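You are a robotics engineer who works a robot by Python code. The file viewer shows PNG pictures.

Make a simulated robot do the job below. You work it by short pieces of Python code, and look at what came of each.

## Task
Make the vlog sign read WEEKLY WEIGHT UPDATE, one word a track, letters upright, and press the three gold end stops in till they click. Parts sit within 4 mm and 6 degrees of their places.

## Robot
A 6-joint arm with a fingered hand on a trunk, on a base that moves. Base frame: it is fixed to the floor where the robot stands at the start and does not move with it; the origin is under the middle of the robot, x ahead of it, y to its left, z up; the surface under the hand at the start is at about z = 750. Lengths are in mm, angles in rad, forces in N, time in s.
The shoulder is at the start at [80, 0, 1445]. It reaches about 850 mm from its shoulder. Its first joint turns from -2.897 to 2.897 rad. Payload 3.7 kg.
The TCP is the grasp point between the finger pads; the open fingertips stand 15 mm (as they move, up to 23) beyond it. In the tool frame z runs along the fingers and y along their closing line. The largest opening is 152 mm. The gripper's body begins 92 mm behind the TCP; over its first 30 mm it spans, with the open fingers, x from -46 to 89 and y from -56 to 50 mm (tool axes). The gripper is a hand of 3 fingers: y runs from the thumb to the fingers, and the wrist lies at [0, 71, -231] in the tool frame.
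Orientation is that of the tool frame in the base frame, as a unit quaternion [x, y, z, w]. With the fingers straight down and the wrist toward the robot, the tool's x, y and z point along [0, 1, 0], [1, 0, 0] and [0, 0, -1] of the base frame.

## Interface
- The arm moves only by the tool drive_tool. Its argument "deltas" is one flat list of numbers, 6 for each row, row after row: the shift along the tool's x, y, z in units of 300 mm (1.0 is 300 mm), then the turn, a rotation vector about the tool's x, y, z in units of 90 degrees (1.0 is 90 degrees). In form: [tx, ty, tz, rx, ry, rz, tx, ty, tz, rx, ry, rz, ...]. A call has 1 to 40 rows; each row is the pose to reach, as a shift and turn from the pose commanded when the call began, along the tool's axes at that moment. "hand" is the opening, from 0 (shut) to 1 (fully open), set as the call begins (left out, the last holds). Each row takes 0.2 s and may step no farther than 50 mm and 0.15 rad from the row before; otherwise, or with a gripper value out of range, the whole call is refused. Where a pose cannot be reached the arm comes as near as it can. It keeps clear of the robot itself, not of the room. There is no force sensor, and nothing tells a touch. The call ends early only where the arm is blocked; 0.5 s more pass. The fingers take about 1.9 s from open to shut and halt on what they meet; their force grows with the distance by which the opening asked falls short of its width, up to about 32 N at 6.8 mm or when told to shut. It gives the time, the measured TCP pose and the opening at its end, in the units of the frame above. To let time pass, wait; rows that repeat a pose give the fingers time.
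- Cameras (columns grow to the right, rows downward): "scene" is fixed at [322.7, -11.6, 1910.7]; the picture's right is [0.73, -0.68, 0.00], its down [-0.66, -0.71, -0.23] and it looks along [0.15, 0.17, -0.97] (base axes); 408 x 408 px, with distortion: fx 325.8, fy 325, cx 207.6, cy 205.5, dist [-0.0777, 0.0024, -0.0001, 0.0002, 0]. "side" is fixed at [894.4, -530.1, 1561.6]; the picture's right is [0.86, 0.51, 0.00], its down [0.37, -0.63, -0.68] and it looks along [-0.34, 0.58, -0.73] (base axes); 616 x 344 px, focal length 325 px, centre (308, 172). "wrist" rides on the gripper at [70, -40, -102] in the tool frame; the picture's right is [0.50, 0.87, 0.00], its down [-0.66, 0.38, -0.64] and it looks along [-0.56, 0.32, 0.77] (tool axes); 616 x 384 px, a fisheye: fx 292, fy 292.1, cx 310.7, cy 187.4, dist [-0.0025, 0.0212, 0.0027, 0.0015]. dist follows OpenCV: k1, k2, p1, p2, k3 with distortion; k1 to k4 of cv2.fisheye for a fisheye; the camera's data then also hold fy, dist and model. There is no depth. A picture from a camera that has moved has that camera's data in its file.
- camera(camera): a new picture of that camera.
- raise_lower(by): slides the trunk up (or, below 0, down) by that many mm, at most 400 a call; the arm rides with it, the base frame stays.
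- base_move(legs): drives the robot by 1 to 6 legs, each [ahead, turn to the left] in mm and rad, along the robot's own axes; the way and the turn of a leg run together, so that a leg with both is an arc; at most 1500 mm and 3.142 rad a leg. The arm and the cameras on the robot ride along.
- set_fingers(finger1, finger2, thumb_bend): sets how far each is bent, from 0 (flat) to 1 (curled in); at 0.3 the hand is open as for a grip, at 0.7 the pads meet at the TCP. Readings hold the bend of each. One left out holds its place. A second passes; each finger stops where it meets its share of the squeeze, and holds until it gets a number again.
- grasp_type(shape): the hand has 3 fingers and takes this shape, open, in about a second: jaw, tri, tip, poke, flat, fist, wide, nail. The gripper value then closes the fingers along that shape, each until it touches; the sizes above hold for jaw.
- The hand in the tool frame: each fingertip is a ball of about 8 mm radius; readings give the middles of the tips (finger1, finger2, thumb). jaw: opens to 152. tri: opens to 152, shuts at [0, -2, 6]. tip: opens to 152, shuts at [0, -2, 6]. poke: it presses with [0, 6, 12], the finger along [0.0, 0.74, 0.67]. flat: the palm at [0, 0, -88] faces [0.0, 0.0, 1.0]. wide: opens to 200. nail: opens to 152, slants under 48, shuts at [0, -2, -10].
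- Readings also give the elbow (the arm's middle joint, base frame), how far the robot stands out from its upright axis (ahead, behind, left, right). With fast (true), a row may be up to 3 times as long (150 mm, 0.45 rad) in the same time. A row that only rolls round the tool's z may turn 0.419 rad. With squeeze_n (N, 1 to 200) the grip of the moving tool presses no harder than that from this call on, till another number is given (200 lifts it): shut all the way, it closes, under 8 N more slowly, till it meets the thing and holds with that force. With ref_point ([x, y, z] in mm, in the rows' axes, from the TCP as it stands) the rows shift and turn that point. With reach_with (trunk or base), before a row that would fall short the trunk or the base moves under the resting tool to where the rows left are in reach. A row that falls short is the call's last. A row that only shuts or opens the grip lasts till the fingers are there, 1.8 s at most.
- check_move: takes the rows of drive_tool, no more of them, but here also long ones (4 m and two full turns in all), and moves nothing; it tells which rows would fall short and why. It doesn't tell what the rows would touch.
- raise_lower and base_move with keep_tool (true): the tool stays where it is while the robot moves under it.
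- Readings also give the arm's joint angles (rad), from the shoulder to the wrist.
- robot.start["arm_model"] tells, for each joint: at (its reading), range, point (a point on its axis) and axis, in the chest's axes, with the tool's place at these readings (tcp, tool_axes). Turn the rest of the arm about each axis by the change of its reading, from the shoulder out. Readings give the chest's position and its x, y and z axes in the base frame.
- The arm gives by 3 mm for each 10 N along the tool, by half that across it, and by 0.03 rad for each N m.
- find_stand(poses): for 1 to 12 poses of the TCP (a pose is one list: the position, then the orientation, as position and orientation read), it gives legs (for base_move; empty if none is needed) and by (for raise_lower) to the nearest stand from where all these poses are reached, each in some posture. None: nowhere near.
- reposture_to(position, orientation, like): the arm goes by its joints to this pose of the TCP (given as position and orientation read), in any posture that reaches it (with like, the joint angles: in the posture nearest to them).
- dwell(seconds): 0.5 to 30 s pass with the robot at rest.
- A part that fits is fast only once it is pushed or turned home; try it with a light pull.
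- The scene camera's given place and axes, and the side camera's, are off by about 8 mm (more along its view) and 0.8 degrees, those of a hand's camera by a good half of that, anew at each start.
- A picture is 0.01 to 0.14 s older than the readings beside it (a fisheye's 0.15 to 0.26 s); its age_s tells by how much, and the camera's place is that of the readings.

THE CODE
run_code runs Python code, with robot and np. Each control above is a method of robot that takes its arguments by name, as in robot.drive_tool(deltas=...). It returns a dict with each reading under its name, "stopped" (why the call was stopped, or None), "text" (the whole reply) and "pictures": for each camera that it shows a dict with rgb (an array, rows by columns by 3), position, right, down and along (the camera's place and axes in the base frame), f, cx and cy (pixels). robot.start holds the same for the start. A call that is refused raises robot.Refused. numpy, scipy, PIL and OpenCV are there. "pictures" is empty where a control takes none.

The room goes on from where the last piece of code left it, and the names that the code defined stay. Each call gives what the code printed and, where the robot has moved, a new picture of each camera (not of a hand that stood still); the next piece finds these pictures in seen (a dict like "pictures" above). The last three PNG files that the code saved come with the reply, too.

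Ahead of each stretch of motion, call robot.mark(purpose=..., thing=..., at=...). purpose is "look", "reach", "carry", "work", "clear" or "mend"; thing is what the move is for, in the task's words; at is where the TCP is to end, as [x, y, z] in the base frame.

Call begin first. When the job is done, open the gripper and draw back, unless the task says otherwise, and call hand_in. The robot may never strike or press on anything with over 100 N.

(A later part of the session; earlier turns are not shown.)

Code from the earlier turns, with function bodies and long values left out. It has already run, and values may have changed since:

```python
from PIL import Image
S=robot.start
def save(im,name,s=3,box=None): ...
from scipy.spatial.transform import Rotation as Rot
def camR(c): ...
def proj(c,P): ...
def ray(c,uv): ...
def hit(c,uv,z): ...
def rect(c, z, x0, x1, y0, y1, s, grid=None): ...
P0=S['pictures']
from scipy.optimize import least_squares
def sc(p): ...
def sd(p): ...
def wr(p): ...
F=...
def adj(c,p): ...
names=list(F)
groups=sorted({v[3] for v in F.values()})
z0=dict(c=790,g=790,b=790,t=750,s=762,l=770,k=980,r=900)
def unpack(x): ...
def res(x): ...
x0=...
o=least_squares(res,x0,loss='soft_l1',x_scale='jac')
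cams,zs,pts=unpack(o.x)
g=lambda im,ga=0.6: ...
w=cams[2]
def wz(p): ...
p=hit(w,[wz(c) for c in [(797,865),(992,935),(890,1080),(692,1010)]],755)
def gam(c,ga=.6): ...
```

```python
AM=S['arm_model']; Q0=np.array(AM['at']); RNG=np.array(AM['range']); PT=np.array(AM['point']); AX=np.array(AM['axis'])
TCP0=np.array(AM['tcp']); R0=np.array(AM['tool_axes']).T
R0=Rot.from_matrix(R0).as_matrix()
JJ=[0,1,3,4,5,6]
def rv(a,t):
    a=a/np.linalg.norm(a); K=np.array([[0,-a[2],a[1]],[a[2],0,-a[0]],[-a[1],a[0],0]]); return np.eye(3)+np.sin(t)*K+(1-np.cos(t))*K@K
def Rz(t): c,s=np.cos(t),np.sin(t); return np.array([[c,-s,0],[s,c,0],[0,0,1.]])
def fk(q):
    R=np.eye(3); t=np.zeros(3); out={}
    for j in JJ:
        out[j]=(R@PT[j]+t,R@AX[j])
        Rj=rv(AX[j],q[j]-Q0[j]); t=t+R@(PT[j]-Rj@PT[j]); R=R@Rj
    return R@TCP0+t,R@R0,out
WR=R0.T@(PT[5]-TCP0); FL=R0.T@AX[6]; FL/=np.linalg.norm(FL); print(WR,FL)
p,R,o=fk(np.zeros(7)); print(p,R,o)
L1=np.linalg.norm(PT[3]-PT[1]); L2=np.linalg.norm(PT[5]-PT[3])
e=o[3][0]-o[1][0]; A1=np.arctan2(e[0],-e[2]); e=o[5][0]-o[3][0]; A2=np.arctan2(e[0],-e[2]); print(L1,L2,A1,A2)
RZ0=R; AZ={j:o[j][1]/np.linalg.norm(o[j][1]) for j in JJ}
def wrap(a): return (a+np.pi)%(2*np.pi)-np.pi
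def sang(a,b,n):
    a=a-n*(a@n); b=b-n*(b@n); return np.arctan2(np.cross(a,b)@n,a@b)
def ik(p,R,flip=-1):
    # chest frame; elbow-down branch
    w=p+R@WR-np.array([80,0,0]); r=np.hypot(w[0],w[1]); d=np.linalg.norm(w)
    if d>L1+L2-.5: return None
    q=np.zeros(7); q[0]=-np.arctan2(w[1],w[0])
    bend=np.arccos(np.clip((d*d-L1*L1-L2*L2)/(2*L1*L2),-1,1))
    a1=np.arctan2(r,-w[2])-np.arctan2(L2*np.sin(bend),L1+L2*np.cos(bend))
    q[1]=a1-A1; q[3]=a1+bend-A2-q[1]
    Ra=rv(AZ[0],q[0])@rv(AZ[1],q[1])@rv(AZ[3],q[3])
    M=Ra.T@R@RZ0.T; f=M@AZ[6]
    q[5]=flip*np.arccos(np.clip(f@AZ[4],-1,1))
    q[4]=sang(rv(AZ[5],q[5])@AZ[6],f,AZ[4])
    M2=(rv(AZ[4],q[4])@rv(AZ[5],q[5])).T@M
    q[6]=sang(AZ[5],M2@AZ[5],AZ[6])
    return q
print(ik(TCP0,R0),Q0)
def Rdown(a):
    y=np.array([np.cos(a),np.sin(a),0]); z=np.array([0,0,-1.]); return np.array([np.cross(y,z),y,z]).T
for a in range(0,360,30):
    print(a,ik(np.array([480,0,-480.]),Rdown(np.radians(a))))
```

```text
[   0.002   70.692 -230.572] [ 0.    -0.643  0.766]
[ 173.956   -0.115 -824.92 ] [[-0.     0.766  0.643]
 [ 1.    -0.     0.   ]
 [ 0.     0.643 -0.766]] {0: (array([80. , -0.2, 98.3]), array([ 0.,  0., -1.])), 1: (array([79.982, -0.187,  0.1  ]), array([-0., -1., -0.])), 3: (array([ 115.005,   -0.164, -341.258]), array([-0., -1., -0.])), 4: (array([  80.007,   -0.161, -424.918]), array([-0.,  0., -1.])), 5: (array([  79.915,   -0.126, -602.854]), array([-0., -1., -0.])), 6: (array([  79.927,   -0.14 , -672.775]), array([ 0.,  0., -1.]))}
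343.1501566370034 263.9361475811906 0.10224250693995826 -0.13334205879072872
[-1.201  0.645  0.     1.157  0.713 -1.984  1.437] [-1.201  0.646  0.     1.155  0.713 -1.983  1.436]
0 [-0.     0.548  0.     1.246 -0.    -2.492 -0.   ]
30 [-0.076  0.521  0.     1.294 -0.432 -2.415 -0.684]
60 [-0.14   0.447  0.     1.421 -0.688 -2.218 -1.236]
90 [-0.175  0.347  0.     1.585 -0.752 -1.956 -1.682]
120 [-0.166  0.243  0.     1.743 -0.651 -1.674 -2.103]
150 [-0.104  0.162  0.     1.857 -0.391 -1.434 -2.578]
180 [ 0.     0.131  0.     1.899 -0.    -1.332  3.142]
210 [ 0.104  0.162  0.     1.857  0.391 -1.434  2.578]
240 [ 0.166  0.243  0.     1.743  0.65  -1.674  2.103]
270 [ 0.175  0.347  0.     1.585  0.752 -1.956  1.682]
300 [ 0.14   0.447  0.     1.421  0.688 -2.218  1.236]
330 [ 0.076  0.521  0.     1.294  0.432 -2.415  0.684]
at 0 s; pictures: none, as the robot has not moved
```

```python
TO=pts['tNR'][:2].copy(); TA=np.radians(10.85); U_=np.array([np.cos(TA),np.sin(TA)]); V_=np.array([-np.sin(TA),np.cos(TA)])
def uv(p): p=np.asarray(p,float); return np.stack([(p[...,:2]-TO)@U_,(p[...,:2]-TO)@V_],-1)
def xy(u,v): return TO+u*U_+v*V_
print('card bottom',[uv(hit(cams[0],sc(p),752)) for p in [(336,878),(822,1225)]],'top',uv(pts['cardL']),uv(pts['cardR']))
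print('card base',[uv(hit(cams[1],sd(p),752)) for p in [(413,715),(692,800),(916,362),(728,688),(866,428)]])
print('legs',uv(hit(cams[1],(647/3,950/3),0)), 'nearleft',uv(hit(cams[1],sd((672,85)),750)),uv(pts['tFL']),uv(pts['tFR']))
print('column',[hit(cams[1],(p[0]/3,p[1]/3),z) for z in (1050,1100,1150) for p in [(292,222),(465,130),(220,190)]])
T={'W1':(390.4,454.2,102.5),'A':(300.4,397,94),'D':(288.7,469.8,192),'H':(328.4,325.6,122),'E1':(432,533,195),'E2':(402,-208,13),'E3':(586,-216,188),'E4':(738,259,97),
'T1':(823,268,277),'T2':(822,-195,190),'K':(843,-65,1),'U':(924,-163,270),'W2':(692,-208,280),'I':(619,-120,97),'L':(493,-190,275),'G':(262,-91,350),'P':(260,-188,91),'Y':(185,168,86),
'S1':(413,385,10),'S2':(212,78,10),'S3':(681,-98,350)}
POCK=[np.array(p) for p in [(632.,530),(688,541),(744,552)]]; SUP=191.3
ROLL=np.array([pts[n][:2] for n in pts if n[0] in 'cgb' and n[1].isdigit()])
def seg_d(P,a,b):
    a=np.asarray(a,float); b=np.asarray(b,float); t=np.clip((P-a)@(b-a)/((b-a)@(b-a)),0,1); return np.linalg.norm(P-a-t[:,None]*(b-a),axis=1)
def box_d(Q,lo,hi):
    d=np.maximum(np.maximum(np.array(lo)-Q,Q-np.array(hi)),0); return np.linalg.norm(d,axis=1)
def obst(P):
    Q=np.c_[uv(P),P[:,2]]; D={}
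    d2=seg_d(Q[:,[0,2]],(143,750),(296,1015))
    D['card']=np.hypot(d2,np.maximum(np.maximum(163-Q[:,1],Q[:,1]-581),0))-3
    a=Q[:,[0,2]]; d2=seg_d(a,(268,965),(300,750)); ins=(a[:,0]<300-(a[:,1]-750)*32/215)&(a[:,0]>143+(a[:,1]-750)*153/265)
    D['brace']=np.hypot(np.where(ins,0,d2),np.maximum(np.maximum(240-Q[:,1],Q[:,1]-505),0))
    D['rods']=box_d(Q,(58,26,750),(274,45,912)); D['block']=box_d(Q,(38,8,750),(292,62,782))
    D['wood']=box_d(Q,(455,236,750),(735,405,800)); D['bar']=box_d(Q,(425,465,750),(462,745,795))
    dr=np.linalg.norm(P[:,None,:2]-ROLL[None],axis=2).min(1)
    D['roll']=np.hypot(np.maximum(dr-18,0),np.maximum(P[:,2]-789,0))
    return D
FD=np.array([[np.cos(a),np.sin(a),0] for a in np.radians([30,150,-90])])
HS=[]
for d in FD:
    for r,z,rad in [(38,10,10),(46,-8,11),(54,-26,13),(50,-48,13),(44,-68,14),(38,-88,16)]: HS.append(np.r_[d*r+[0,0,z],rad])
for z in(-102,-128):
    for a in np.arange(8)*np.pi/4: HS.append([34*np.cos(a),34*np.sin(a),z,18])
HS+= [[72,-41,-106,22],[60,-34,-130,16]]
for t in np.linspace(0,1,4): HS.append(np.r_[np.array([0,5,-152])*(1-t)+WR*t,42+6*t])
HS=np.array(HS)
def body(p,R,q,base,H):
    # base=(x,y,heading); returns spheres in floor frame
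    Rb=Rz(base[2]); ob=np.array([base[0],base[1],H])
    Ra=rv(AZ[0],q[0]); a1=q[1]+A1; a2=q[1]+q[3]
    sh=np.array([80,0,0.]); el=sh+Ra@np.array([np.sin(a1),0,-np.cos(a1)])*L1; w=el+Ra@np.array([np.sin(a2+A2),0,-np.cos(a2+A2)])*L2
    j4=w-Ra@np.array([np.sin(a2),0,-np.cos(a2)])*215
    A=[np.r_[sh+(el-sh)*t,65-10*t] for t in np.linspace(0,1,6)]+[np.r_[j4+(w-j4)*t,50-5*t] for t in np.linspace(0,1,7)]
    A=np.array(A); A[:,:3]=A[:,:3]@Rb.T+ob
    Hh=HS.copy(); Hh[:,:3]=HS[:,:3]@R.T+p
    return np.vstack([Hh,A])
def ikw(p,R,base,H,flip=-1):
    Rb=Rz(base[2]); return ik(Rb.T@(p-np.array([base[0],base[1],H])),Rb.T@R,flip)
def lim(q): return min(np.minimum(q-RNG[:,0],RNG[:,1]-q)[JJ])
def clear(p,R,q,base,H,full=False):
    B=body(p,R,q,base,H); D=obst(B[:,:3]); m={k:(v-B[:,3]) for k,v in D.items()}
    k=min(m,key=lambda k:m[k].min())
    return (m[k].min(),k,int(m[k].argmin())) if full else m[k].min()
HH=np.arange(1000,1481,20)
def feas(pxy,yaw,base,marg=5,lift=50):
    R=Rdown(np.radians(yaw)); out=[]
    for H in HH:
        ok=True
        for z in(780,780+lift):
            p=np.r_[pxy,z]; q=ikw(p,R,base,H)
            if q is None or lim(q)<.04 or q[3]<.42 or clear(p,R,q,base,H)<marg: ok=False;break
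        if ok: out.append((H,q[6]))
    return out
def stand(u,v,h): return np.r_[xy(u,v),np.radians(h)+TA]
def report(base):
    f=lambda o:'      -     ' if not o else '%4d-%4d%s  '%(o[0][0],o[-1][0],'+' if o[0][1]>0 else '-')
    for i,pk in enumerate(POCK): print('pock%d'%i,[f(feas(pk,SUP+90+90*k,base)) for k in range(4)])
    for n,t in T.items(): print('%5s'%n,[f(feas(t[:2],t[2]+90+90*k,base)) for k in range(4)])
for nm,b in [('back',stand(720,435,180)),('left',stand(385,820,-90)),('front',stand(50,500,0))]:
    print(nm); report(b)
```

```text
card bottom [array([146.847, 582.764]), array([145.614, 163.611])] top [295.212 578.966] [295.403 164.271]
card base [array([147.952, 165.196]), array([335.785, 164.601]), array([334.887, 579.018]), array([323.043, 248.282]), array([323.975, 498.796])]
legs [53.512 34.67 ] nearleft [  1.068 870.991] [768.369 868.475] [768.112  -0.852]
column [array([ -56.761, -110.408, 1050.   ]), array([ -56.262,  104.996, 1050.   ]), array([-172.442, -108.019, 1050.   ]), array([  37.118, -151.926, 1100.   ]), array([  37.568,   42.242, 1100.   ]), array([ -67.158, -149.773, 1100.   ]), array([ 130.998, -193.445, 1150.   ]), array([ 131.399,  -20.512, 1150.   ]), array([  38.126, -191.527, 1150.   ])]
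back
pock0 ['1260-1480-  ', '1300-1480+  ', '      -     ', '1380-1480-  ']
pock1 ['      -     ', '1340-1480+  ', '      -     ', '1340-1480-  ']
pock2 ['1400-1480+  ', '1360-1480+  ', '      -     ', '1320-1480-  ']
   W1 ['      -     ', '1140-1440-  ', '1140-1440+  ', '      -     ']
    A ['      -     ', '      -     ', '1120-1400+  ', '      -     ']
    D ['1020-1320-  ', '1040-1340+  ', '      -     ', '      -     ']
    H ['      -     ', '      -     ', '      -     ', '      -     ']
   E1 ['1120-1440-  ', '1160-1400+  ', '      -     ', '      -     ']
   E2 ['      -     ', '      -     ', '      -     ', '      -     ']
   E3 ['      -     ', '1180-1440-  ', '1160-1460+  ', '      -     ']
   E4 ['1460-1480-  ', '1340-1480-  ', '1400-1480+  ', '      -     ']
   T1 ['      -     ', '      -     ', '1320-1480-  ', '      -     ']
   T2 ['      -     ', '1300-1460-  ', '      -     ', '1320-1460+  ']
    K ['1240-1480-  ', '1320-1480+  ', '      -     ', '1420-1480-  ']
    U ['1400-1440-  ', '1200-1480-  ', '1240-1480+  ', '      -     ']
   W2 ['1240-1460-  ', '1180-1480+  ', '1380-1420+  ', '      -     ']
    I ['1440-1460+  ', '      -     ', '1240-1480-  ', '1200-1480+  ']
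    L ['      -     ', '      -     ', '      -     ', '      -     ']
    G ['      -     ', '      -     ', '      -     ', '      -     ']
    P ['      -     ', '      -     ', '      -     ', '      -     ']
    Y ['      -     ', '      -     ', '      -     ', '      -     ']
   S1 ['      -     ', '      -     ', '      -     ', '1180-1480+  ']
   S2 ['      -     ', '      -     ', '      -     ', '      -     ']
   S3 ['1420-1480+  ', '1380-1480+  ', '      -     ', '1340-1480-  ']
left
pock0 ['1340-1480+  ', '      -     ', '1440-1480-  ', '1300-1480-  ']
pock1 ['1340-1480+  ', '      -     ', '1420-1480-  ', '1260-1480-  ']
pock2 ['1320-1480+  ', '      -     ', '1400-1480-  ', '1320-1480-  ']
   W1 ['      -     ', '1400-1480-  ', '      -     ', '1460-1480+  ']
    A ['      -     ', '1440-1480-  ', '1320-1480-  ', '1340-1480+  ']
    D ['1320-1480-  ', '1300-1480+  ', '1440-1480+  ', '      -     ']
    H ['      -     ', '      -     ', '      -     ', '      -     ']
   E1 ['1340-1480-  ', '1400-1480+  ', '      -     ', '1420-1480-  ']
   E2 ['      -     ', '      -     ', '      -     ', '      -     ']
   E3 ['      -     ', '      -     ', '      -     ', '      -     ']
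   E4 ['1200-1480+  ', '1460-1460+  ', '1460-1460-  ', '1220-1480-  ']
   T1 ['      -     ', '1200-1480-  ', '1180-1480+  ', '1400-1400+  ']
   T2 ['      -     ', '      -     ', '      -     ', '      -     ']
    K ['1000-1160-  ', '1000-1060+  ', '      -     ', '      -     ']
    U ['      -     ', '      -     ', '      -     ', '      -     ']
   W2 ['      -     ', '      -     ', '      -     ', '      -     ']
    I ['1000-1160+  ', '      -     ', '      -     ', '1260-1300-  ']
    L ['      -     ', '      -     ', '      -     ', '      -     ']
    G ['1320-1340+  ', '      -     ', '      -     ', '      -     ']
    P ['      -     ', '      -     ', '      -     ', '      -     ']
    Y ['1420-1420+  ', '      -     ', '1420-1480-  ', '1180-1480+  ']
   S1 ['      -     ', '      -     ', '      -     ', '1320-1480-  ']
   S2 ['1340-1460+  ', '      -     ', '      -     ', '1420-1460-  ']
   S3 ['1000-1300-  ', '1000-1240+  ', '      -     ', '      -     ']
front
pock0 ['1340-1360+  ', '      -     ', '      -     ', '1340-1380-  ']
pock1 ['1240-1260+  ', '      -     ', '      -     ', '1280-1320-  ']
pock2 ['      -     ', '      -     ', '      -     ', '1200-1220-  ']
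   W1 ['1260-1480-  ', '1400-1480+  ', '1460-1480+  ', '1480-1480-  ']
    A ['1320-1480-  ', '1260-1480+  ', '1420-1480+  ', '      -     ']
    D ['1240-1480+  ', '1420-1480+  ', '      -     ', '1300-1480-  ']
    H ['      -     ', '      -     ', '      -     ', '      -     ']
   E1 ['1380-1480+  ', '      -     ', '      -     ', '1280-1480-  ']
   E2 ['      -     ', '      -     ', '      -     ', '      -     ']
   E3 ['      -     ', '      -     ', '      -     ', '      -     ']
   E4 ['      -     ', '1300-1360+  ', '      -     ', '1280-1340-  ']
   T1 ['      -     ', '1160-1160-  ', '      -     ', '1180-1180+  ']
   T2 ['      -     ', '      -     ', '      -     ', '      -     ']
    K ['      -     ', '1220-1220+  ', '      -     ', '      -     ']
    U ['      -     ', '      -     ', '      -     ', '      -     ']
   W2 ['      -     ', '      -     ', '      -     ', '      -     ']
    I ['      -     ', '      -     ', '      -     ', '1440-1440-  ']
    L ['      -     ', '      -     ', '      -     ', '      -     ']
    G ['1260-1480-  ', '      -     ', '      -     ', '1420-1480-  ']
    P ['1340-1480+  ', '      -     ', '1340-1480-  ', '      -     ']
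    Y ['      -     ', '1440-1480-  ', '1340-1480-  ', '1440-1480+  ']
   S1 ['      -     ', '      -     ', '      -     ', '1480-1480+  ']
   S2 ['      -     ', '1480-1480+  ', '      -     ', '1320-1480-  ']
   S3 ['1360-1380-  ', '1420-1420+  ', '      -     ', '      -     ']
at 0 s; pictures: none, as the robot has not moved
```

```python
import time, os
print(os.cpu_count())
def ikv(P,R,base,H):
    # P (n,3), R (n,3,3), H (n,) -> q (n,7), ok, elbow, wrist, forearm axis (floor frame)
    Rb=Rz(base[2]); sh=np.c_[np.tile(base[:2]+Rb[:2,0]*80,(len(P),1)),H]
    W=P+R@WR; w=W-sh; r=np.hypot(w[:,0],w[:,1]); d=np.linalg.norm(w,axis=1); ok=d<L1+L2-.5
    az=np.arctan2(w[:,1],w[:,0]); bend=np.arccos(np.clip((d*d-L1*L1-L2*L2)/(2*L1*L2),-1,1))
    a1=np.arctan2(r,-w[:,2])-np.arctan2(L2*np.sin(bend),L1+L2*np.cos(bend)); a2=a1+bend-A2
    e=np.c_[np.cos(az),np.sin(az),0*az]; z=np.array([0,0,1.]); n=np.c_[np.sin(az),-np.cos(az),0*az]
    el=sh+L1*(e*np.sin(a1)[:,None]-z*np.cos(a1)[:,None]); fa=e*np.sin(a2)[:,None]-z*np.cos(a2)[:,None]
    f=R@FL; q=np.zeros((len(P),7)); q[:,0]=-wrap(az-base[2]); q[:,1]=a1-A1; q[:,3]=a2-q[:,1]
    q[:,5]=-np.arccos(np.clip((f*fa).sum(1),-1,1))
    a5=np.cross(f,fa); a5/=np.linalg.norm(a5,axis=1)[:,None]+1e-12
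    q[:,4]=np.arctan2((np.cross(n,a5)*fa).sum(1),(n*a5).sum(1))
    mx=-R[:,:,0]; q[:,6]=np.arctan2((np.cross(a5,mx)*f).sum(1),(a5*mx).sum(1))
    return q,ok,sh,el,W,fa
def limv(q): return np.minimum(q-RNG[:,0],RNG[:,1]-q)[:,JJ].min(1)
def dmin(B,rad):
    D=obst(B.reshape(-1,3)); return (np.min(list(D.values()),0).reshape(B.shape[:2])-rad).min(1)
def handclear(P,R): return dmin(P[:,None]+np.einsum('nij,kj->nki',R,HS[:,:3]),HS[:,3])
def armclear(sh,el,W,fa):
    t=np.linspace(0,1,6)[None,:,None]; t2=np.linspace(0,1,7)[None,:,None]; j4=W-fa*215
    B=np.concatenate([sh[:,None]+(el-sh)[:,None]*t,j4[:,None]+(W-j4)[:,None]*t2],1)
    return dmin(B,np.r_[65-10*t.ravel(),50-5*t2.ravel()])
b=stand(720,435,180); p=np.array([700,100,800.]); R=Rdown(1.)
print(ikv(p[None],R[None],b,np.array([1400.]))[0],ikw(p,R,b,1400))
def tiltR(deg,az): return rv(np.array([-np.sin(az),np.cos(az),0]),np.radians(deg))  # the hand's top leans toward az
# hand-only clearance
for n,t in T.items():
    s=''
    for k in range(4):
        R=Rdown(np.radians(t[2]+90+90*k)); row=[]
        for td in(0,8,15):
            Rs=np.array([tiltR(td,a)@R for a in np.radians(np.arange(0,360,30))])
            row.append(handclear(np.tile(np.r_[t[:2],780],(12,1)),Rs).max())
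        s+='  k%d %4.0f %4.0f %4.0f |'%(k,*row)
    print('%3s'%n,s)
```

```text
2
[[-0.681 -0.723  0.     2.078  0.135 -0.666  2.935]] [-0.681 -0.723  0.     2.078  0.135 -0.666  2.936]
 W1   k0   45   51   52 |  k1   26   33   36 |  k2   24   31   34 |  k3   45   48   50 |
  A   k0   15   22   25 |  k1   27   31   34 |  k2   45   51   52 |  k3   29   33   35 |
  D   k0   91   96  101 |  k1  102  107  110 |  k2   83   88   94 |  k3   77   83   88 |
  H   k0   10   14   14 |  k1  -19   -2    2 |  k2    3    4    4 |  k3   -1    1    2 |
 E1   k0   14   19   23 |  k1   27   31   33 |  k2   46   50   50 |  k3   25   29   32 |
 E2   k0   -5   -4   -4 |  k1  -22  -15  -11 |  k2   -5   -0    3 |  k3   -4   -4   -5 |
 E3   k0  -10   -5   -4 |  k1   13   14   14 |  k2   12   13   13 |  k3  -11   -6   -5 |
 E4   k0   40   45   47 |  k1   24   27   30 |  k2   11   16   19 |  k3   23   26   29 |
 T1   k0   29   34   40 |  k1   24   29   36 |  k2   33   38   43 |  k3   49   54   57 |
 T2   k0   24   29   32 |  k1   47   49   50 |  k2   35   39   40 |  k3   17   24   27 |
  K   k0    5    7   11 |  k1    9   15   19 |  k2    6   10   14 |  k3    7    9   12 |
  U   k0   81   87   92 |  k1   79   85   90 |  k2   76   81   86 |  k3   72   77   83 |
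 W2   k0   46   52   56 |  k1   42   48   53 |  k2   60   65   66 |  k3   68   72   73 |
  I   k0    9   11   13 |  k1   -5   -1    3 |  k2    9   11   13 |  k3   33   32   31 |
  L   k0    9   12   10 |  k1  -43  -12   -6 |  k2   -1   -0   -3 |  k3   16   19   19 |
  G   k0   13   14   16 |  k1    5    7   11 |  k2    7    9   13 |  k3   20   22   24 |
  P   k0    8   10   14 |  k1    4    6   10 |  k2   22   23   25 |  k3   30   32   31 |
  Y   k0   37   38   40 |  k1   45   47   49 |  k2   46   48   49 |  k3   37   38   41 |
 S1   k0    2    4    5 |  k1  -11   -7   -6 |  k2   -5    5    7 |  k3   21   26   25 |
 S2   k0   23   30   31 |  k1   27   29   31 |  k2   32   34   36 |  k3   24   31   34 |
 S3   k0   19   24   25 |  k1    8   13   17 |  k2   11   17   23 |  k3   27   32   37 |
at 0 s; pictures: none, as the robot has not moved
```

```python
def scan(pxy,yaw,base,tilts,marg=12,lift=40):
    R=Rdown(np.radians(yaw)); Rs=np.array([t@R for t in tilts]); n=len(Rs); m=len(HH)
    RR=np.repeat(Rs,m,0); H=np.tile(HH,n).astype(float); ok=np.ones(n*m,bool)
    for z in(780,780+lift):
        P=np.tile(np.r_[pxy,z],(n*m,1)); q,o,sh,el,W,fa=ikv(P,RR,base,H)
        ok&=o&(limv(q)>.05)&(q[:,3]>.42)
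        if not ok.any(): return ok.reshape(n,m),q[:,6].reshape(n,m)
        ok&=armclear(sh,el,W,fa)>marg
    return ok.reshape(n,m),q[:,6].reshape(n,m)
ST={'F350':stand(40,350,0),'F435':stand(40,435,0),'F520':stand(40,520,0),'L360':stand(360,830,-90),'L410':stand(410,830,-90),
'B350':stand(728,350,180),'B435':stand(728,435,180),'B520':stand(728,520,180),'R385':stand(385,40,90)}
T0=[np.eye(3)]; T8=[tiltR(10,a) for a in np.radians(np.arange(0,360,30))]
print('      '+' '.join('%-6s'%s for s in ST))
items=[('p%d'%i,pk,SUP) for i,pk in enumerate(POCK)]+[(n,t[:2],t[2]) for n,t in T.items()]
for n,pp,up in items:
    s='%4s  '%n
    for sn,b in ST.items():
        c=''
        for k in range(4):
            o,_=scan(pp,up+90+90*k,b,T0+T8)
            c+=str(k) if o[0].any() else ('abcd'[k] if o.any() else '.')
        s+='%-7s'%c
    print(s)
```

```text
F350   F435   F520   L360   L410   B350   B435   B520   R385  
  p0  ....   0..3   0.c3   0b23   0b23   01.3   01c3   01c3   a...   
  p1  ....   a..d   0.c3   0b23   0b23   a1.3   a1c3   a1c3   ....   
  p2  ....   ....   a..3   0b23   0b23   a1.3   01c3   01c3   ....   
  W1  0bcd   012d   0123   a123   a123   a12.   a12d   a123   ..c.   
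   A  012d   0123   012d   a123   a123   ..2.   .b2d   .b23   ....   
   D  01.3   01c3   0123   012d   012d   01..   01..   01c.   ....   
   H  0bc3   0bc3   0bc3   ab23   ab23   ..2.   ..2d   ..2d   ....   
  E1  a..3   0bc3   0bc3   01.3   01c3   01.d   01.d   01c3   ....   
  E2  01cd   01cd   01cd   ....   ....   ..cd   ...d   ....   .b2d   
  E3  01cd   .bcd   ....   ....   ....   a123   a12d   .12d   a123   
  E4  01.d   01.3   a1.3   0123   0123   012d   012d   0123   012.   
  T1  ..2d   .b2d   .b.d   a123   a123   0b23   0b2d   a123   a.23   
  T2  ..23   ....   ....   ....   ....   a1c3   a1c3   .1c3   0b23   
   K  01c.   a1..   .b..   ab..   01..   01c3   01c3   01c3   012d   
   U  ..c.   ....   ....   ....   ....   0123   012d   012.   a1c3   
  W2  a12d   ....   ....   .b..   .b..   0123   012d   012.   a123   
   I  .1c3   abc3   a..3   a.c3   0.cd   0123   0b23   0b23   0123   
   L  a.23   ..2d   ..2.   ....   ....   0..3   0..d   0...   0.c3   
   G  01c3   01c3   01c3   01.d   0...   ....   ....   ....   0b2d   
   P  0b23   0b2d   0b2d   ...d   ....   ....   ....   ....   a1c3   
   Y  012d   ab23   a123   0b23   ab23   ....   ....   ....   .12d   
  S1  a1.d   01.3   01.3   01c3   0bc3   abc3   0bc3   0bc3   ...3   
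  S2  a1c3   0b23   01c3   0bc3   0bc3   ....   ....   ....   ab23   
  S3  012d   01c.   0b..   01..   01..   01c3   01c3   a1c3   012d
at 0 s; pictures: none, as the robot has not moved
```

```python
HS=[];HN=[]
for i,d in enumerate(FD):
    for r,z,rad in [(35,14,10),(41,-3,10),(47,-19,12),(44,-42,11),(40,-65,12),(36,-86,14)]: HS.append(np.r_[d*r+[0,0,z],rad]); HN.append('f%d_%d'%(i,z))
for z in(-104,-128):
    for a in np.arange(12)*np.pi/6: HS.append([34*np.cos(a),34*np.sin(a),z,16]); HN.append('body%d'%z)
HS+= [[72,-41,-106,19],[60,-34,-130,14]]; HN+=['cam','brk']
for t in np.linspace(0,1,4): HS.append(np.r_[np.array([0,5,-152])*(1-t)+WR*t,38+8*t]); HN.append('fl%.1f'%t)
HS=np.array(HS)
def detail(p,R):
    B=HS[:,:3]@R.T+p; D=obst(B); return ' '.join('%s:%.0f(%s)'%(k,(v-HS[:,3]).min(),HN[(v-HS[:,3]).argmin()]) for k,v in D.items() if (v-HS[:,3]).min()<25)
for n in('E2','H','L','E3','P','K','I'):
    t=T[n]
    for k in range(4):
        R=Rdown(np.radians(t[2]+90+90*k)); p=np.r_[t[:2],780]-R[:,1]*7
        print(n,k,detail(p,R))
Image.fromarray(np.hstack([rect(cams[i],770,220,540,-330,-100,3.5,20) for i in (0,1)])).save('a.png')
```

```text
E2 0 card:14(body-104) rods:-8(cam) block:-9(f2_-3) roll:3(f0_-19)
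E2 1 card:5(f1_-42) rods:-19(cam) block:-1(f0_-3)
E2 2 card:-5(f2_-65) rods:19(body-104) block:20(f1_-19) roll:11(f1_-19)
E2 3 card:8(f0_-86) rods:10(f1_-19) block:-0(f1_-3) roll:-5(f2_-3)
H 0 card:14(body-128) roll:13(f2_-19)
H 1 card:-15(fl1.0) roll:3(f0_-19)
H 2 card:9(body-104) roll:4(f2_-19)
H 3 card:5(body-128) roll:3(f0_-19)
L 0 card:5(brk) rods:15(body-104) block:6(f1_-3)
L 1 card:-41(fl1.0) rods:3(cam) block:-9(f2_-3) roll:5(f1_-19)
L 2 card:9(fl0.7) rods:12(f0_-19) block:2(f0_-3) roll:2(f2_-19)
L 3 card:23(body-128) rods:24(body-104) roll:21(f0_-19)
E3 0 roll:-10(f2_-3)
E3 1 roll:8(f0_-3)
E3 2 rods:15(cam) roll:19(f0_-19)
E3 3 roll:-7(f1_-3)
P 0 rods:10(cam) roll:6(f2_-19)
P 1 roll:6(f0_-19)
P 2 
P 3 roll:25(f1_-19)
K 0 roll:12(f1_-19)
K 1 wood:17(f1_-19) roll:24(f2_-19)
K 2 wood:6(f2_-19) roll:17(f1_-19)
K 3 wood:22(f0_-19) roll:14(f0_-19)
I 0 card:25(fl1.0) roll:17(f0_-19)
I 1 wood:23(f2_-19) roll:2(f1_-19)
I 2 roll:8(f2_-19)
I 3
at 0 s; pictures: a.png
```

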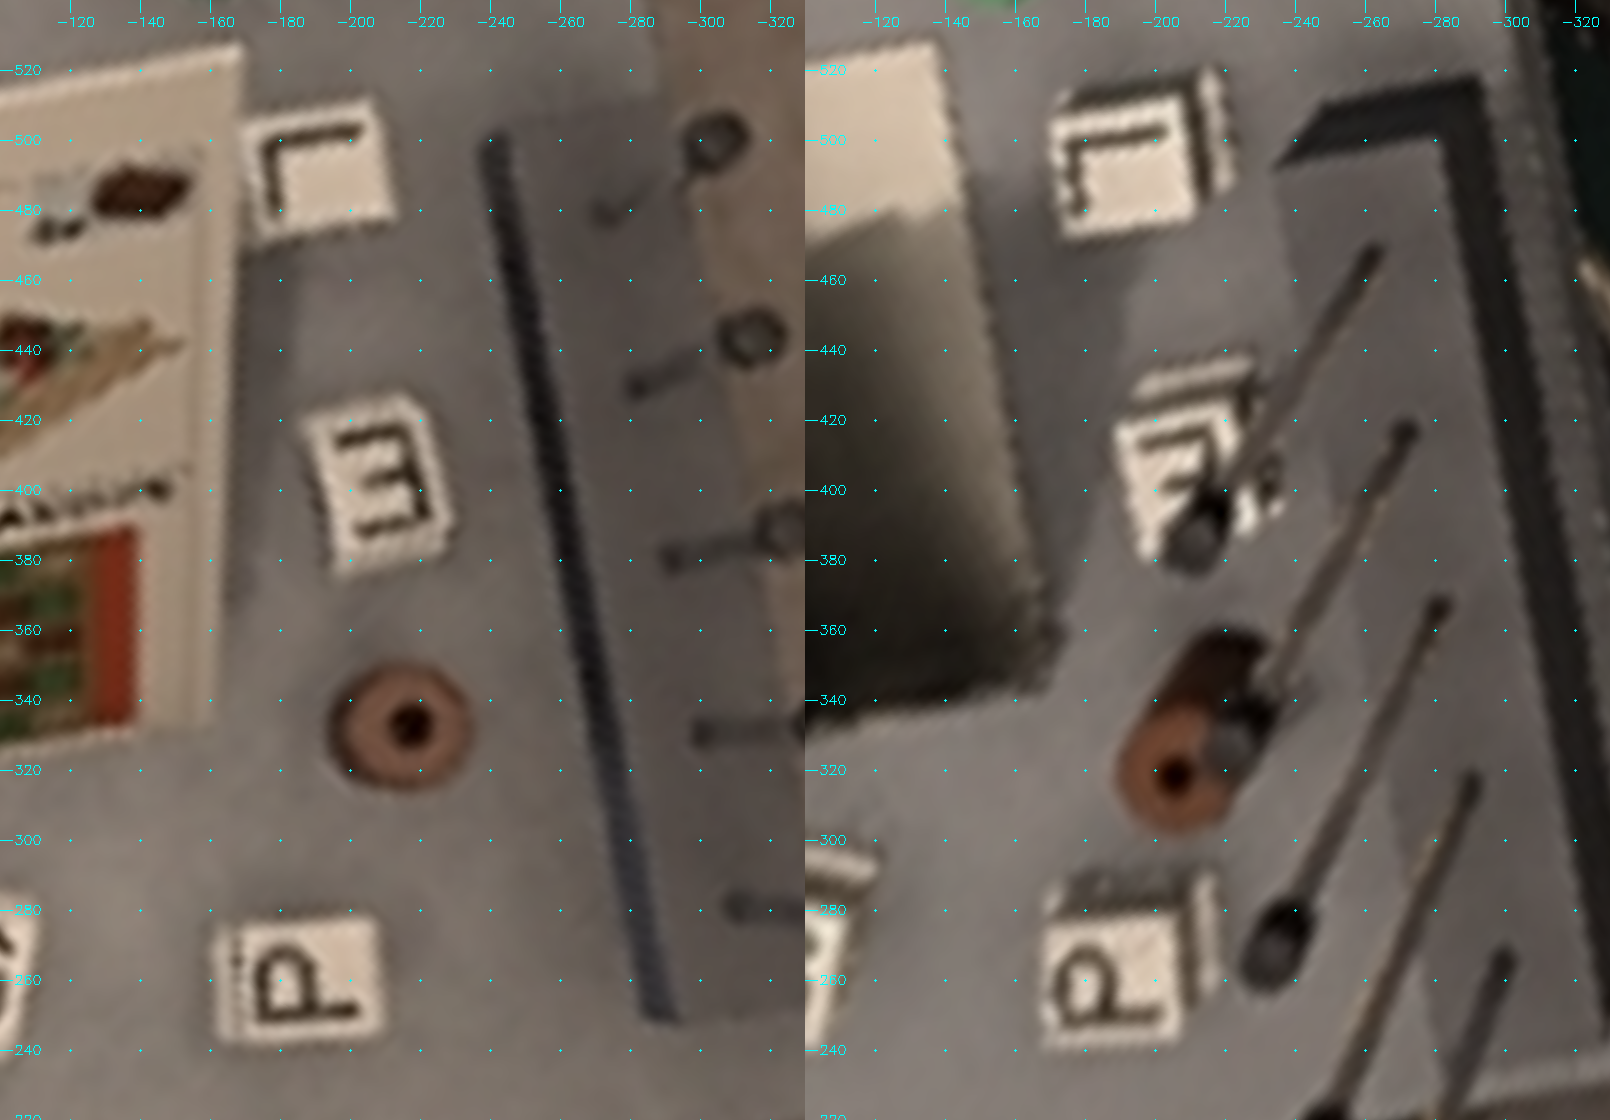

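```python
T['E2']=(402,-208,193)
def gR(up,k,tilt=(0,0)):
    # tilt: (deg, azimuth of the lean relative to tool y, deg)
    a=np.radians(up+90+90*k); return tiltR(tilt[0],a+np.radians(tilt[1]))@Rdown(a)
def hrange(pxy,R,base,zs=(780,820),marg=12,c=7):
    H=HH.astype(float); m=len(H); ok=np.ones(m,bool); y=R[:2,1]/np.linalg.norm(R[:2,1])
    for z in zs:
        P=np.tile(np.r_[np.array(pxy)-y*c,z],(m,1)); q,o,sh,el,W,fa=ikv(P,np.tile(R,(m,1,1)),base,H)
        ok&=o&(limv(q)>.04)&(q[:,3]>.45)&(armclear(sh,el,W,fa)>marg)
    if not ok.any(): return None
    i=np.where(ok)[0]; return int(H[i[0]]),int(H[i[-1]]),round(q[i[len(i)//2],6],1)
def pairs(n,j,base,tl=(0,6,12)):
    t=T[n]
    for k in range(4):
        for td in tl:
            out=[]
            for az in ([0] if td==0 else range(0,360,45)):
                R=gR(t[2],k,(td,az)); a=hrange(t[:2],R,base); b=hrange(POCK[j],gR(SUP,k,(td,az)),base,(786,810))
                if a and b:
                    y=R[:2,1]; hc=handclear(np.r_[np.array(t[:2])-7*y,780][None],R[None])[0]
                    out.append((min(a[1],b[1])-max(a[0],b[0]),az,a,b,round(hc)))
            out.sort(key=lambda o:-o[0])
            for o in out[:3]: print('  ',n,'k',k,'tilt',td,'az',o[1],'pick',tuple(map(float,o[2])),'place',tuple(map(float,o[3])),'hand',o[4])
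bF=stand(40,520,0)
for n in('W1','E2','I','G','H'): pairs(n,1,bF)
print('L'); bL=stand(360,830,-90)
pairs('P',2,bL,(0,6,12,18))
```

```text
W1 k 0 tilt 0 az 0 pick (1260.0, 1480.0, -2.1) place (1240.0, 1260.0, 1.9) hand 45
   W1 k 0 tilt 6 az 0 pick (1260.0, 1480.0, -2.0) place (1260.0, 1280.0, 1.8) hand 48
   W1 k 0 tilt 6 az 270 pick (1260.0, 1480.0, -2.1) place (1280.0, 1300.0, 1.8) hand 46
   W1 k 0 tilt 6 az 315 pick (1260.0, 1480.0, -2.1) place (1280.0, 1300.0, 1.8) hand 47
   W1 k 0 tilt 12 az 225 pick (1260.0, 1480.0, -2.2) place (1260.0, 1300.0, 1.9) hand 44
   W1 k 0 tilt 12 az 0 pick (1240.0, 1480.0, -2.0) place (1260.0, 1280.0, 1.7) hand 51
   W1 k 0 tilt 12 az 270 pick (1260.0, 1480.0, -2.2) place (1320.0, 1340.0, 1.7) hand 46
   W1 k 2 tilt 6 az 135 pick (1460.0, 1480.0, 0.8) place (1180.0, 1180.0, -1.1) hand 38
   W1 k 2 tilt 12 az 135 pick (1440.0, 1480.0, 0.9) place (1200.0, 1240.0, -1.1) hand 42
   W1 k 2 tilt 12 az 90 pick (1460.0, 1460.0, 0.9) place (1200.0, 1220.0, -1.0) hand 39
   W1 k 2 tilt 12 az 180 pick (1420.0, 1480.0, 0.8) place (1180.0, 1180.0, -1.2) hand 39
   W1 k 3 tilt 0 az 0 pick (1460.0, 1480.0, -0.6) place (1260.0, 1320.0, -2.5) hand 44
   W1 k 3 tilt 6 az 90 pick (1460.0, 1480.0, -0.5) place (1300.0, 1340.0, -2.5) hand 46
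   W1 k 3 tilt 6 az 45 pick (1480.0, 1480.0, -0.5) place (1320.0, 1340.0, -2.4) hand 46
   W1 k 3 tilt 6 az 135 pick (1460.0, 1480.0, -0.6) place (1260.0, 1320.0, -2.5) hand 44
   W1 k 3 tilt 12 az 90 pick (1460.0, 1480.0, -0.4) place (1320.0, 1340.0, -2.5) hand 47
   W1 k 3 tilt 12 az 135 pick (1440.0, 1480.0, -0.6) place (1260.0, 1300.0, -2.6) hand 45
   W1 k 3 tilt 12 az 180 pick (1440.0, 1480.0, -0.7) place (1200.0, 1240.0, -2.6) hand 42
   E2 k 0 tilt 12 az 225 pick (1420.0, 1420.0, 0.0) place (1260.0, 1300.0, 1.9) hand -13
   E2 k 0 tilt 12 az 180 pick (1420.0, 1420.0, 0.2) place (1200.0, 1220.0, 2.0) hand -17
   E2 k 2 tilt 6 az 135 pick (1480.0, 1480.0, -3.0) place (1180.0, 1180.0, -1.1) hand -16
   E2 k 2 tilt 12 az 180 pick (1400.0, 1460.0, -2.9) place (1180.0, 1180.0, -1.2) hand -19
   E2 k 3 tilt 0 az 0 pick (1260.0, 1440.0, 1.7) place (1260.0, 1320.0, -2.5) hand -19
   E2 k 3 tilt 6 az 135 pick (1260.0, 1420.0, 1.8) place (1260.0, 1320.0, -2.5) hand -19
   E2 k 3 tilt 6 az 270 pick (1240.0, 1460.0, 1.6) place (1240.0, 1300.0, -2.5) hand -16
   E2 k 3 tilt 6 az 315 pick (1240.0, 1440.0, 1.6) place (1260.0, 1320.0, -2.4) hand -19
   E2 k 3 tilt 12 az 315 pick (1200.0, 1460.0, 1.6) place (1260.0, 1320.0, -2.4) hand -11
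   E2 k 3 tilt 12 az 0 pick (1240.0, 1420.0, 1.6) place (1320.0, 1360.0, -2.3) hand -19
   E2 k 3 tilt 12 az 270 pick (1220.0, 1480.0, 1.6) place (1200.0, 1260.0, -2.5) hand -15
   I k 2 tilt 12 az 135 pick (1380.0, 1380.0, -0.7) place (1200.0, 1240.0, -1.1) hand 8
   I k 3 tilt 0 az 0 pick (1420.0, 1420.0, -2.0) place (1260.0, 1320.0, -2.5) hand 27
   I k 3 tilt 6 az 45 pick (1440.0, 1440.0, -1.9) place (1320.0, 1340.0, -2.4) hand 26
   I k 3 tilt 6 az 90 pick (1440.0, 1440.0, -2.0) place (1300.0, 1340.0, -2.5) hand 25
   I k 3 tilt 6 az 135 pick (1420.0, 1420.0, -2.1) place (1260.0, 1320.0, -2.5) hand 25
   G k 0 tilt 0 az 0 pick (1220.0, 1480.0, -2.8) place (1240.0, 1260.0, 1.9) hand 15
   G k 0 tilt 6 az 180 pick (1220.0, 1480.0, -2.9) place (1220.0, 1260.0, 2.0) hand 16
   G k 0 tilt 6 az 0 pick (1240.0, 1480.0, -2.7) place (1260.0, 1280.0, 1.8) hand 15
   G k 0 tilt 6 az 135 pick (1200.0, 1480.0, -2.9) place (1200.0, 1220.0, 2.0) hand 16
   G k 0 tilt 12 az 225 pick (1260.0, 1480.0, -2.8) place (1260.0, 1300.0, 1.9) hand 16
   G k 0 tilt 12 az 0 pick (1240.0, 1480.0, -2.6) place (1260.0, 1280.0, 1.7) hand 15
   G k 0 tilt 12 az 270 pick (1220.0, 1480.0, -2.7) place (1320.0, 1340.0, 1.7) hand 13
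   G k 2 tilt 12 az 135 pick (1480.0, 1480.0, 0.4) place (1200.0, 1240.0, -1.1) hand -4
   G k 2 tilt 12 az 180 pick (1460.0, 1480.0, 0.2) place (1180.0, 1180.0, -1.2) hand -1
   G k 3 tilt 0 az 0 pick (1400.0, 1480.0, -1.2) place (1260.0, 1320.0, -2.5) hand 23
   G k 3 tilt 6 az 90 pick (1380.0, 1480.0, -1.1) place (1300.0, 1340.0, -2.5) hand 21
   G k 3 tilt 6 az 45 pick (1400.0, 1480.0, -1.1) place (1320.0, 1340.0, -2.4) hand 22
   G k 3 tilt 6 az 135 pick (1380.0, 1480.0, -1.2) place (1260.0, 1320.0, -2.5) hand 21
   G k 3 tilt 12 az 90 pick (1360.0, 1480.0, -1.0) place (1320.0, 1340.0, -2.5) hand 20
   G k 3 tilt 12 az 45 pick (1400.0, 1480.0, -1.0) place (1340.0, 1360.0, -2.3) hand 22
   G k 3 tilt 12 az 135 pick (1340.0, 1480.0, -1.2) place (1260.0, 1300.0, -2.6) hand 19
   H k 0 tilt 0 az 0 pick (1300.0, 1480.0, -2.3) place (1240.0, 1260.0, 1.9) hand 13
   H k 0 tilt 6 az 270 pick (1280.0, 1480.0, -2.2) place (1280.0, 1300.0, 1.8) hand 14
   H k 0 tilt 6 az 315 pick (1280.0, 1480.0, -2.1) place (1280.0, 1300.0, 1.8) hand 14
   H k 0 tilt 6 az 225 pick (1280.0, 1480.0, -2.4) place (1260.0, 1280.0, 1.9) hand 13
   H k 0 tilt 12 az 225 pick (1260.0, 1480.0, -2.4) place (1260.0, 1300.0, 1.9) hand 14
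   H k 0 tilt 12 az 270 pick (1260.0, 1480.0, -2.2) place (1320.0, 1340.0, 1.7) hand 12
   H k 0 tilt 12 az 0 pick (1280.0, 1480.0, -1.8) place (1260.0, 1280.0, 1.7) hand 6
   H k 2 tilt 12 az 135 pick (1480.0, 1480.0, 0.6) place (1200.0, 1240.0, -1.1) hand -2
   H k 2 tilt 12 az 180 pick (1460.0, 1480.0, 0.4) place (1180.0, 1180.0, -1.2) hand -1
   H k 3 tilt 0 az 0 pick (1460.0, 1480.0, -0.8) place (1260.0, 1320.0, -2.5) hand 3
   H k 3 tilt 6 az 90 pick (1440.0, 1480.0, -0.7) place (1300.0, 1340.0, -2.5) hand -1
   H k 3 tilt 6 az 135 pick (1420.0, 1480.0, -0.8) place (1260.0, 1320.0, -2.5) hand -5
   H k 3 tilt 6 az 45 pick (1460.0, 1480.0, -0.7) place (1320.0, 1340.0, -2.4) hand -1
   H k 3 tilt 12 az 135 pick (1380.0, 1480.0, -0.8) place (1260.0, 1300.0, -2.6) hand -14
   H k 3 tilt 12 az 90 pick (1440.0, 1480.0, -0.6) place (1320.0, 1340.0, -2.5) hand -4
   H k 3 tilt 12 az 45 pick (1480.0, 1480.0, -0.6) place (1340.0, 1360.0, -2.3) hand -4
L
   P k 3 tilt 18 az 0 pick (1240.0, 1240.0, 2.6) place (1260.0, 1480.0, -2.8) hand 25
at 0 s; pictures: none, as the robot has not moved
```

```python
LOG=[]; CUR=S
def pose(r=None):
    r=r or CUR; return np.array(r['position'],float),Rot.from_quat(r['orientation']).as_matrix()
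def basep(r=None): return np.array((r or CUR)['robot x, y, heading'],float)
def Hc(r=None): return float((r or CUR)['chest position'][2])
def upd(r,show=True):
    global CUR
    CUR=r
    if show:
        p,R=pose(r); print('t %.1f stop %s p %s yaw %.2f tilt %.2f grip %s H %.1f q %s'%(r['time'],r['stopped'],p,np.degrees(np.arctan2(R[1,1],R[0,1]))%360,np.degrees(np.arccos(np.clip(-R[2,2],-1,1))),r['grip_width'],Hc(r),np.array(r['joint angles'])))
    return r
def snap(tag,cam='wrist'):
    r=robot.camera(camera=cam); c=r['pictures'][cam]; c['tag']=tag; c['cam']=cam; c['rd']={k:v for k,v in CUR.items() if k!='pictures'}; LOG.append(c); return c
def simlegs(b,legs,n=25):
    b=np.array(b,float); out=[b.copy()]
    for a,t in legs:
        for i in range(n):
            d=a/n*np.sinc(t/n/2/np.pi); b[:2]+=d*np.array([np.cos(b[2]+t/n/2),np.sin(b[2]+t/n/2)]); b[2]+=t/n; out.append(b.copy())
    return np.array(out)
LEGS=np.array([xy(u,v) for u in(53,715) for v in(35,835)])
COL=np.array([[x,y] for x in(-57,-130,-205) for y in np.linspace(-123,123,9)])
def basecheck(path):
    dl=np.linalg.norm(path[:,None,:2]-LEGS[None],axis=2).min()-268-25; dc=1e9
    for b in path:
        Q=uv(COL@Rz(b[2])[:2,:2].T+b[:2]); d=np.maximum(np.maximum(-Q,Q-[768,870]),0); dc=min(dc,np.linalg.norm(d,axis=1).min())
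    return round(dl,1),round(dc,1)
bF=stand(33,518,0); b0=basep(); ch=bF[:2]-b0[:2]; ca=np.arctan2(ch[1],ch[0]); h1=2*ca-bF[2]; t2=bF[2]-h1
legs=[[0,h1-b0[2]],[np.linalg.norm(ch)/np.sinc(t2/2/np.pi),t2]]
pa=simlegs(b0,legs); print(legs,pa[-1],bF,basecheck(pa))
P0['wrist'].update(tag='start',cam='wrist',rd={k:v for k,v in S.items() if k!='pictures'}); LOG.append(P0['wrist'])
robot.mark(purpose='reach',thing='letter W',at=[391,447,780])
r=upd(robot.base_move(legs=[[float(a),float(t)] for a,t in legs])); print(r['text'],uv(basep()[:2]))
c=snap('F0'); save(c['rgb'],'a.png',2.5)
```

```text
[[0, np.float64(1.4206673600878794)], [np.float64(241.57857420677627), np.float64(-1.2302991362464948)]] [157.657 163.785   0.189] [157.657 163.785   0.189] (np.float64(24.6), np.float64(24.0))
t 10.9 stop stopped in leg 2: the robot was blocked (the scanner: something stands in the base's way); the commanded pose is now the measured one p [176.2 655.7 988.2] yaw 17.57 tilt 0.11 grip 151.8 H 1445.5 q [-1.201  0.646  0.     1.155  0.712 -1.983  1.436]
time: 10.9
position: [176.2, 655.7, 988.2]
orientation: [0.591, 0.807, 0.001, 0.0]
grip_width: 151.8
shape: jaw
bend: [0.3, 0.3, 0.3]
fingertips: [[72.9, 41.7, 6.2], [-72.9, 42.6, 6.1], [0.4, -83.9, 5.8]]
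joint angles: [-1.201, 0.646, 0.0, 1.155, 0.712, -1.983, 1.436]
elbow: [224.3, 414.8, 1196.4]
trunk travel left (down, up): [-805.0, 35.0]
robot x, y, heading: [136.9, 155.1, 0.305]
stands out: [314.0, 268.0, 558.0, 304.0]
chest position: [135.2, 157.5, 1445.5]
chest axes: [[0.9532, 0.3025, 0.0], [-0.3025, 0.9532, -0.0002], [0.0, 0.0002, 1.0]]
stopped in leg 2: the robot was blocked (the scanner: something stands in the base's way); the commanded pose is now the measured one [ 10.979 513.378]
at 11 s; pictures: scene, wrist, side, a.png
```

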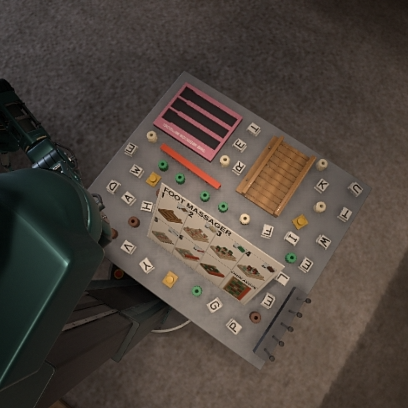

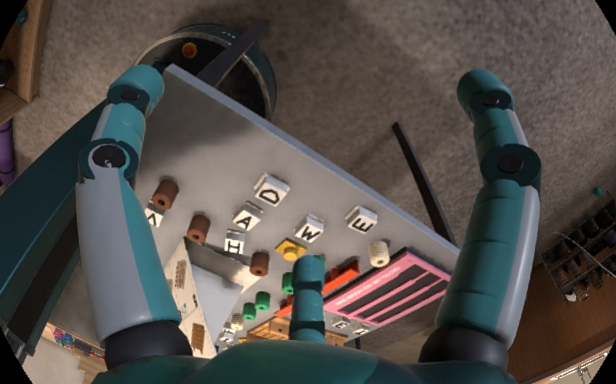

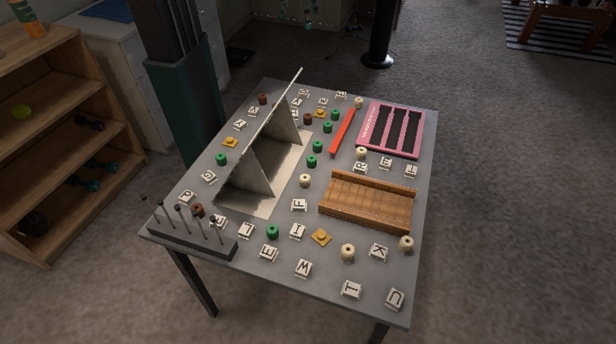

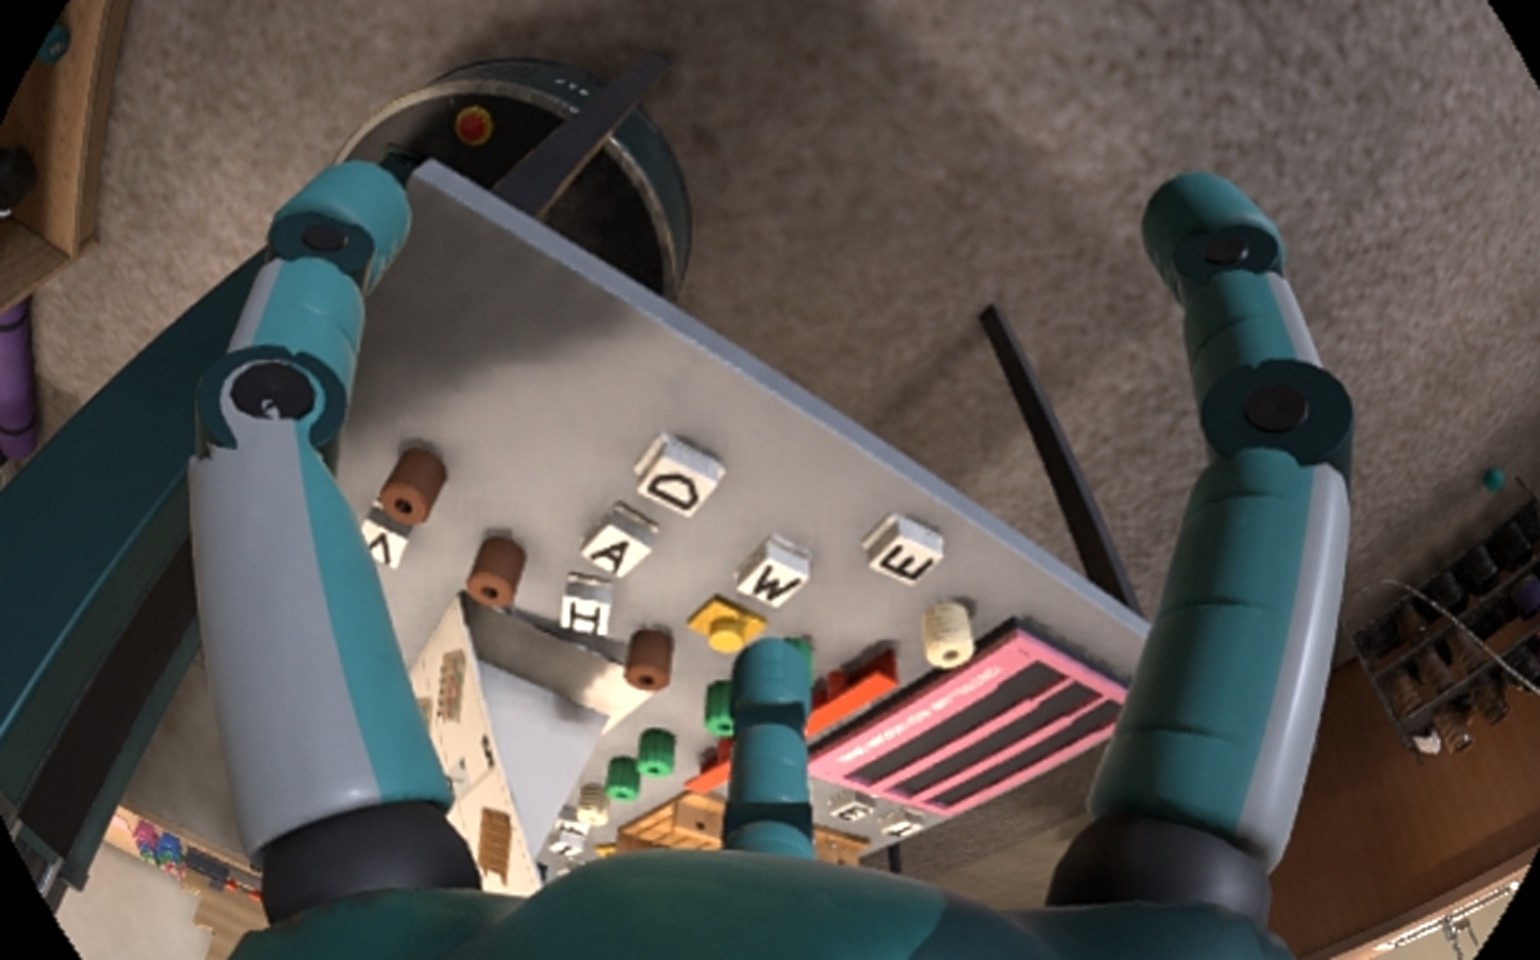

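```python
c=LOG[-1]; p,R=pose()
print(c['position'],R.T@(c['position']-p),camR(c)@R)
p0,Rs=pose(S); print(Rs.T@(P0['wrist']['position']-p0),camR(P0['wrist'])@Rs)
print({k:CUR[k] for k in('position','orientation')})
print('leg feet',[uv(hit(c,wr(q),0)) for q in[(645,52),(668,62),(985,312),(995,307)]],'corner',uv(hit(c,wr((415,172)),750)))
print(basecheck(basep()[None]))
bF=np.r_[CUR['chest position'][:2],np.arctan2(CUR['chest axes'][0][1],CUR['chest axes'][0][0])]
for n in('W1','E1','I','G','H'): pairs(n,1,bF,(0,))
save(c['rgb'],'a.png',8,(310,215,470,335)); save(g(c['rgb']),'b.png',7,(120,5,300,135))
```

```text
[ 116.1  708.9 1090.8] [  68.979  -41.076 -102.585] [[ 0.501  0.866  0.002]
 [-0.662  0.384 -0.644]
 [-0.558  0.321  0.765]]
[  69.411  -39.457 -102.554] [[ 0.497  0.868 -0.   ]
 [-0.665  0.381 -0.643]
 [-0.558  0.32   0.766]]
{'position': [176.2, 655.7, 988.2], 'orientation': [0.591, 0.807, 0.001, 0.0]}
leg feet [array([ 23.722, 839.147]), array([ 60.163, 844.981]), array([718.792, 821.446]), array([725.68 , 839.754])] corner [  1.706 879.222]
(np.float64(31.4), np.float64(31.4))
   W1 k 0 tilt 0 az 0 pick (1220.0, 1480.0, -2.2) place (1200.0, 1200.0, 1.9) hand 45
   W1 k 3 tilt 0 az 0 pick (1460.0, 1480.0, -0.7) place (1240.0, 1280.0, -2.6) hand 44
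   E1 k 0 tilt 0 az 0 pick (1320.0, 1480.0, 2.1) place (1200.0, 1200.0, 1.9) hand 21
   E1 k 3 tilt 0 az 0 pick (1180.0, 1480.0, -2.3) place (1240.0, 1280.0, -2.6) hand 24
   G k 0 tilt 0 az 0 pick (1200.0, 1480.0, -2.7) place (1200.0, 1200.0, 1.9) hand 15
   G k 3 tilt 0 az 0 pick (1420.0, 1480.0, -1.0) place (1240.0, 1280.0, -2.6) hand 23
   H k 0 tilt 0 az 0 pick (1280.0, 1480.0, -2.6) place (1200.0, 1200.0, 1.9) hand 13
   H k 3 tilt 0 az 0 pick (1440.0, 1480.0, -1.0) place (1240.0, 1280.0, -2.6) hand 3
at 11 s; pictures: a.png, b.png
```

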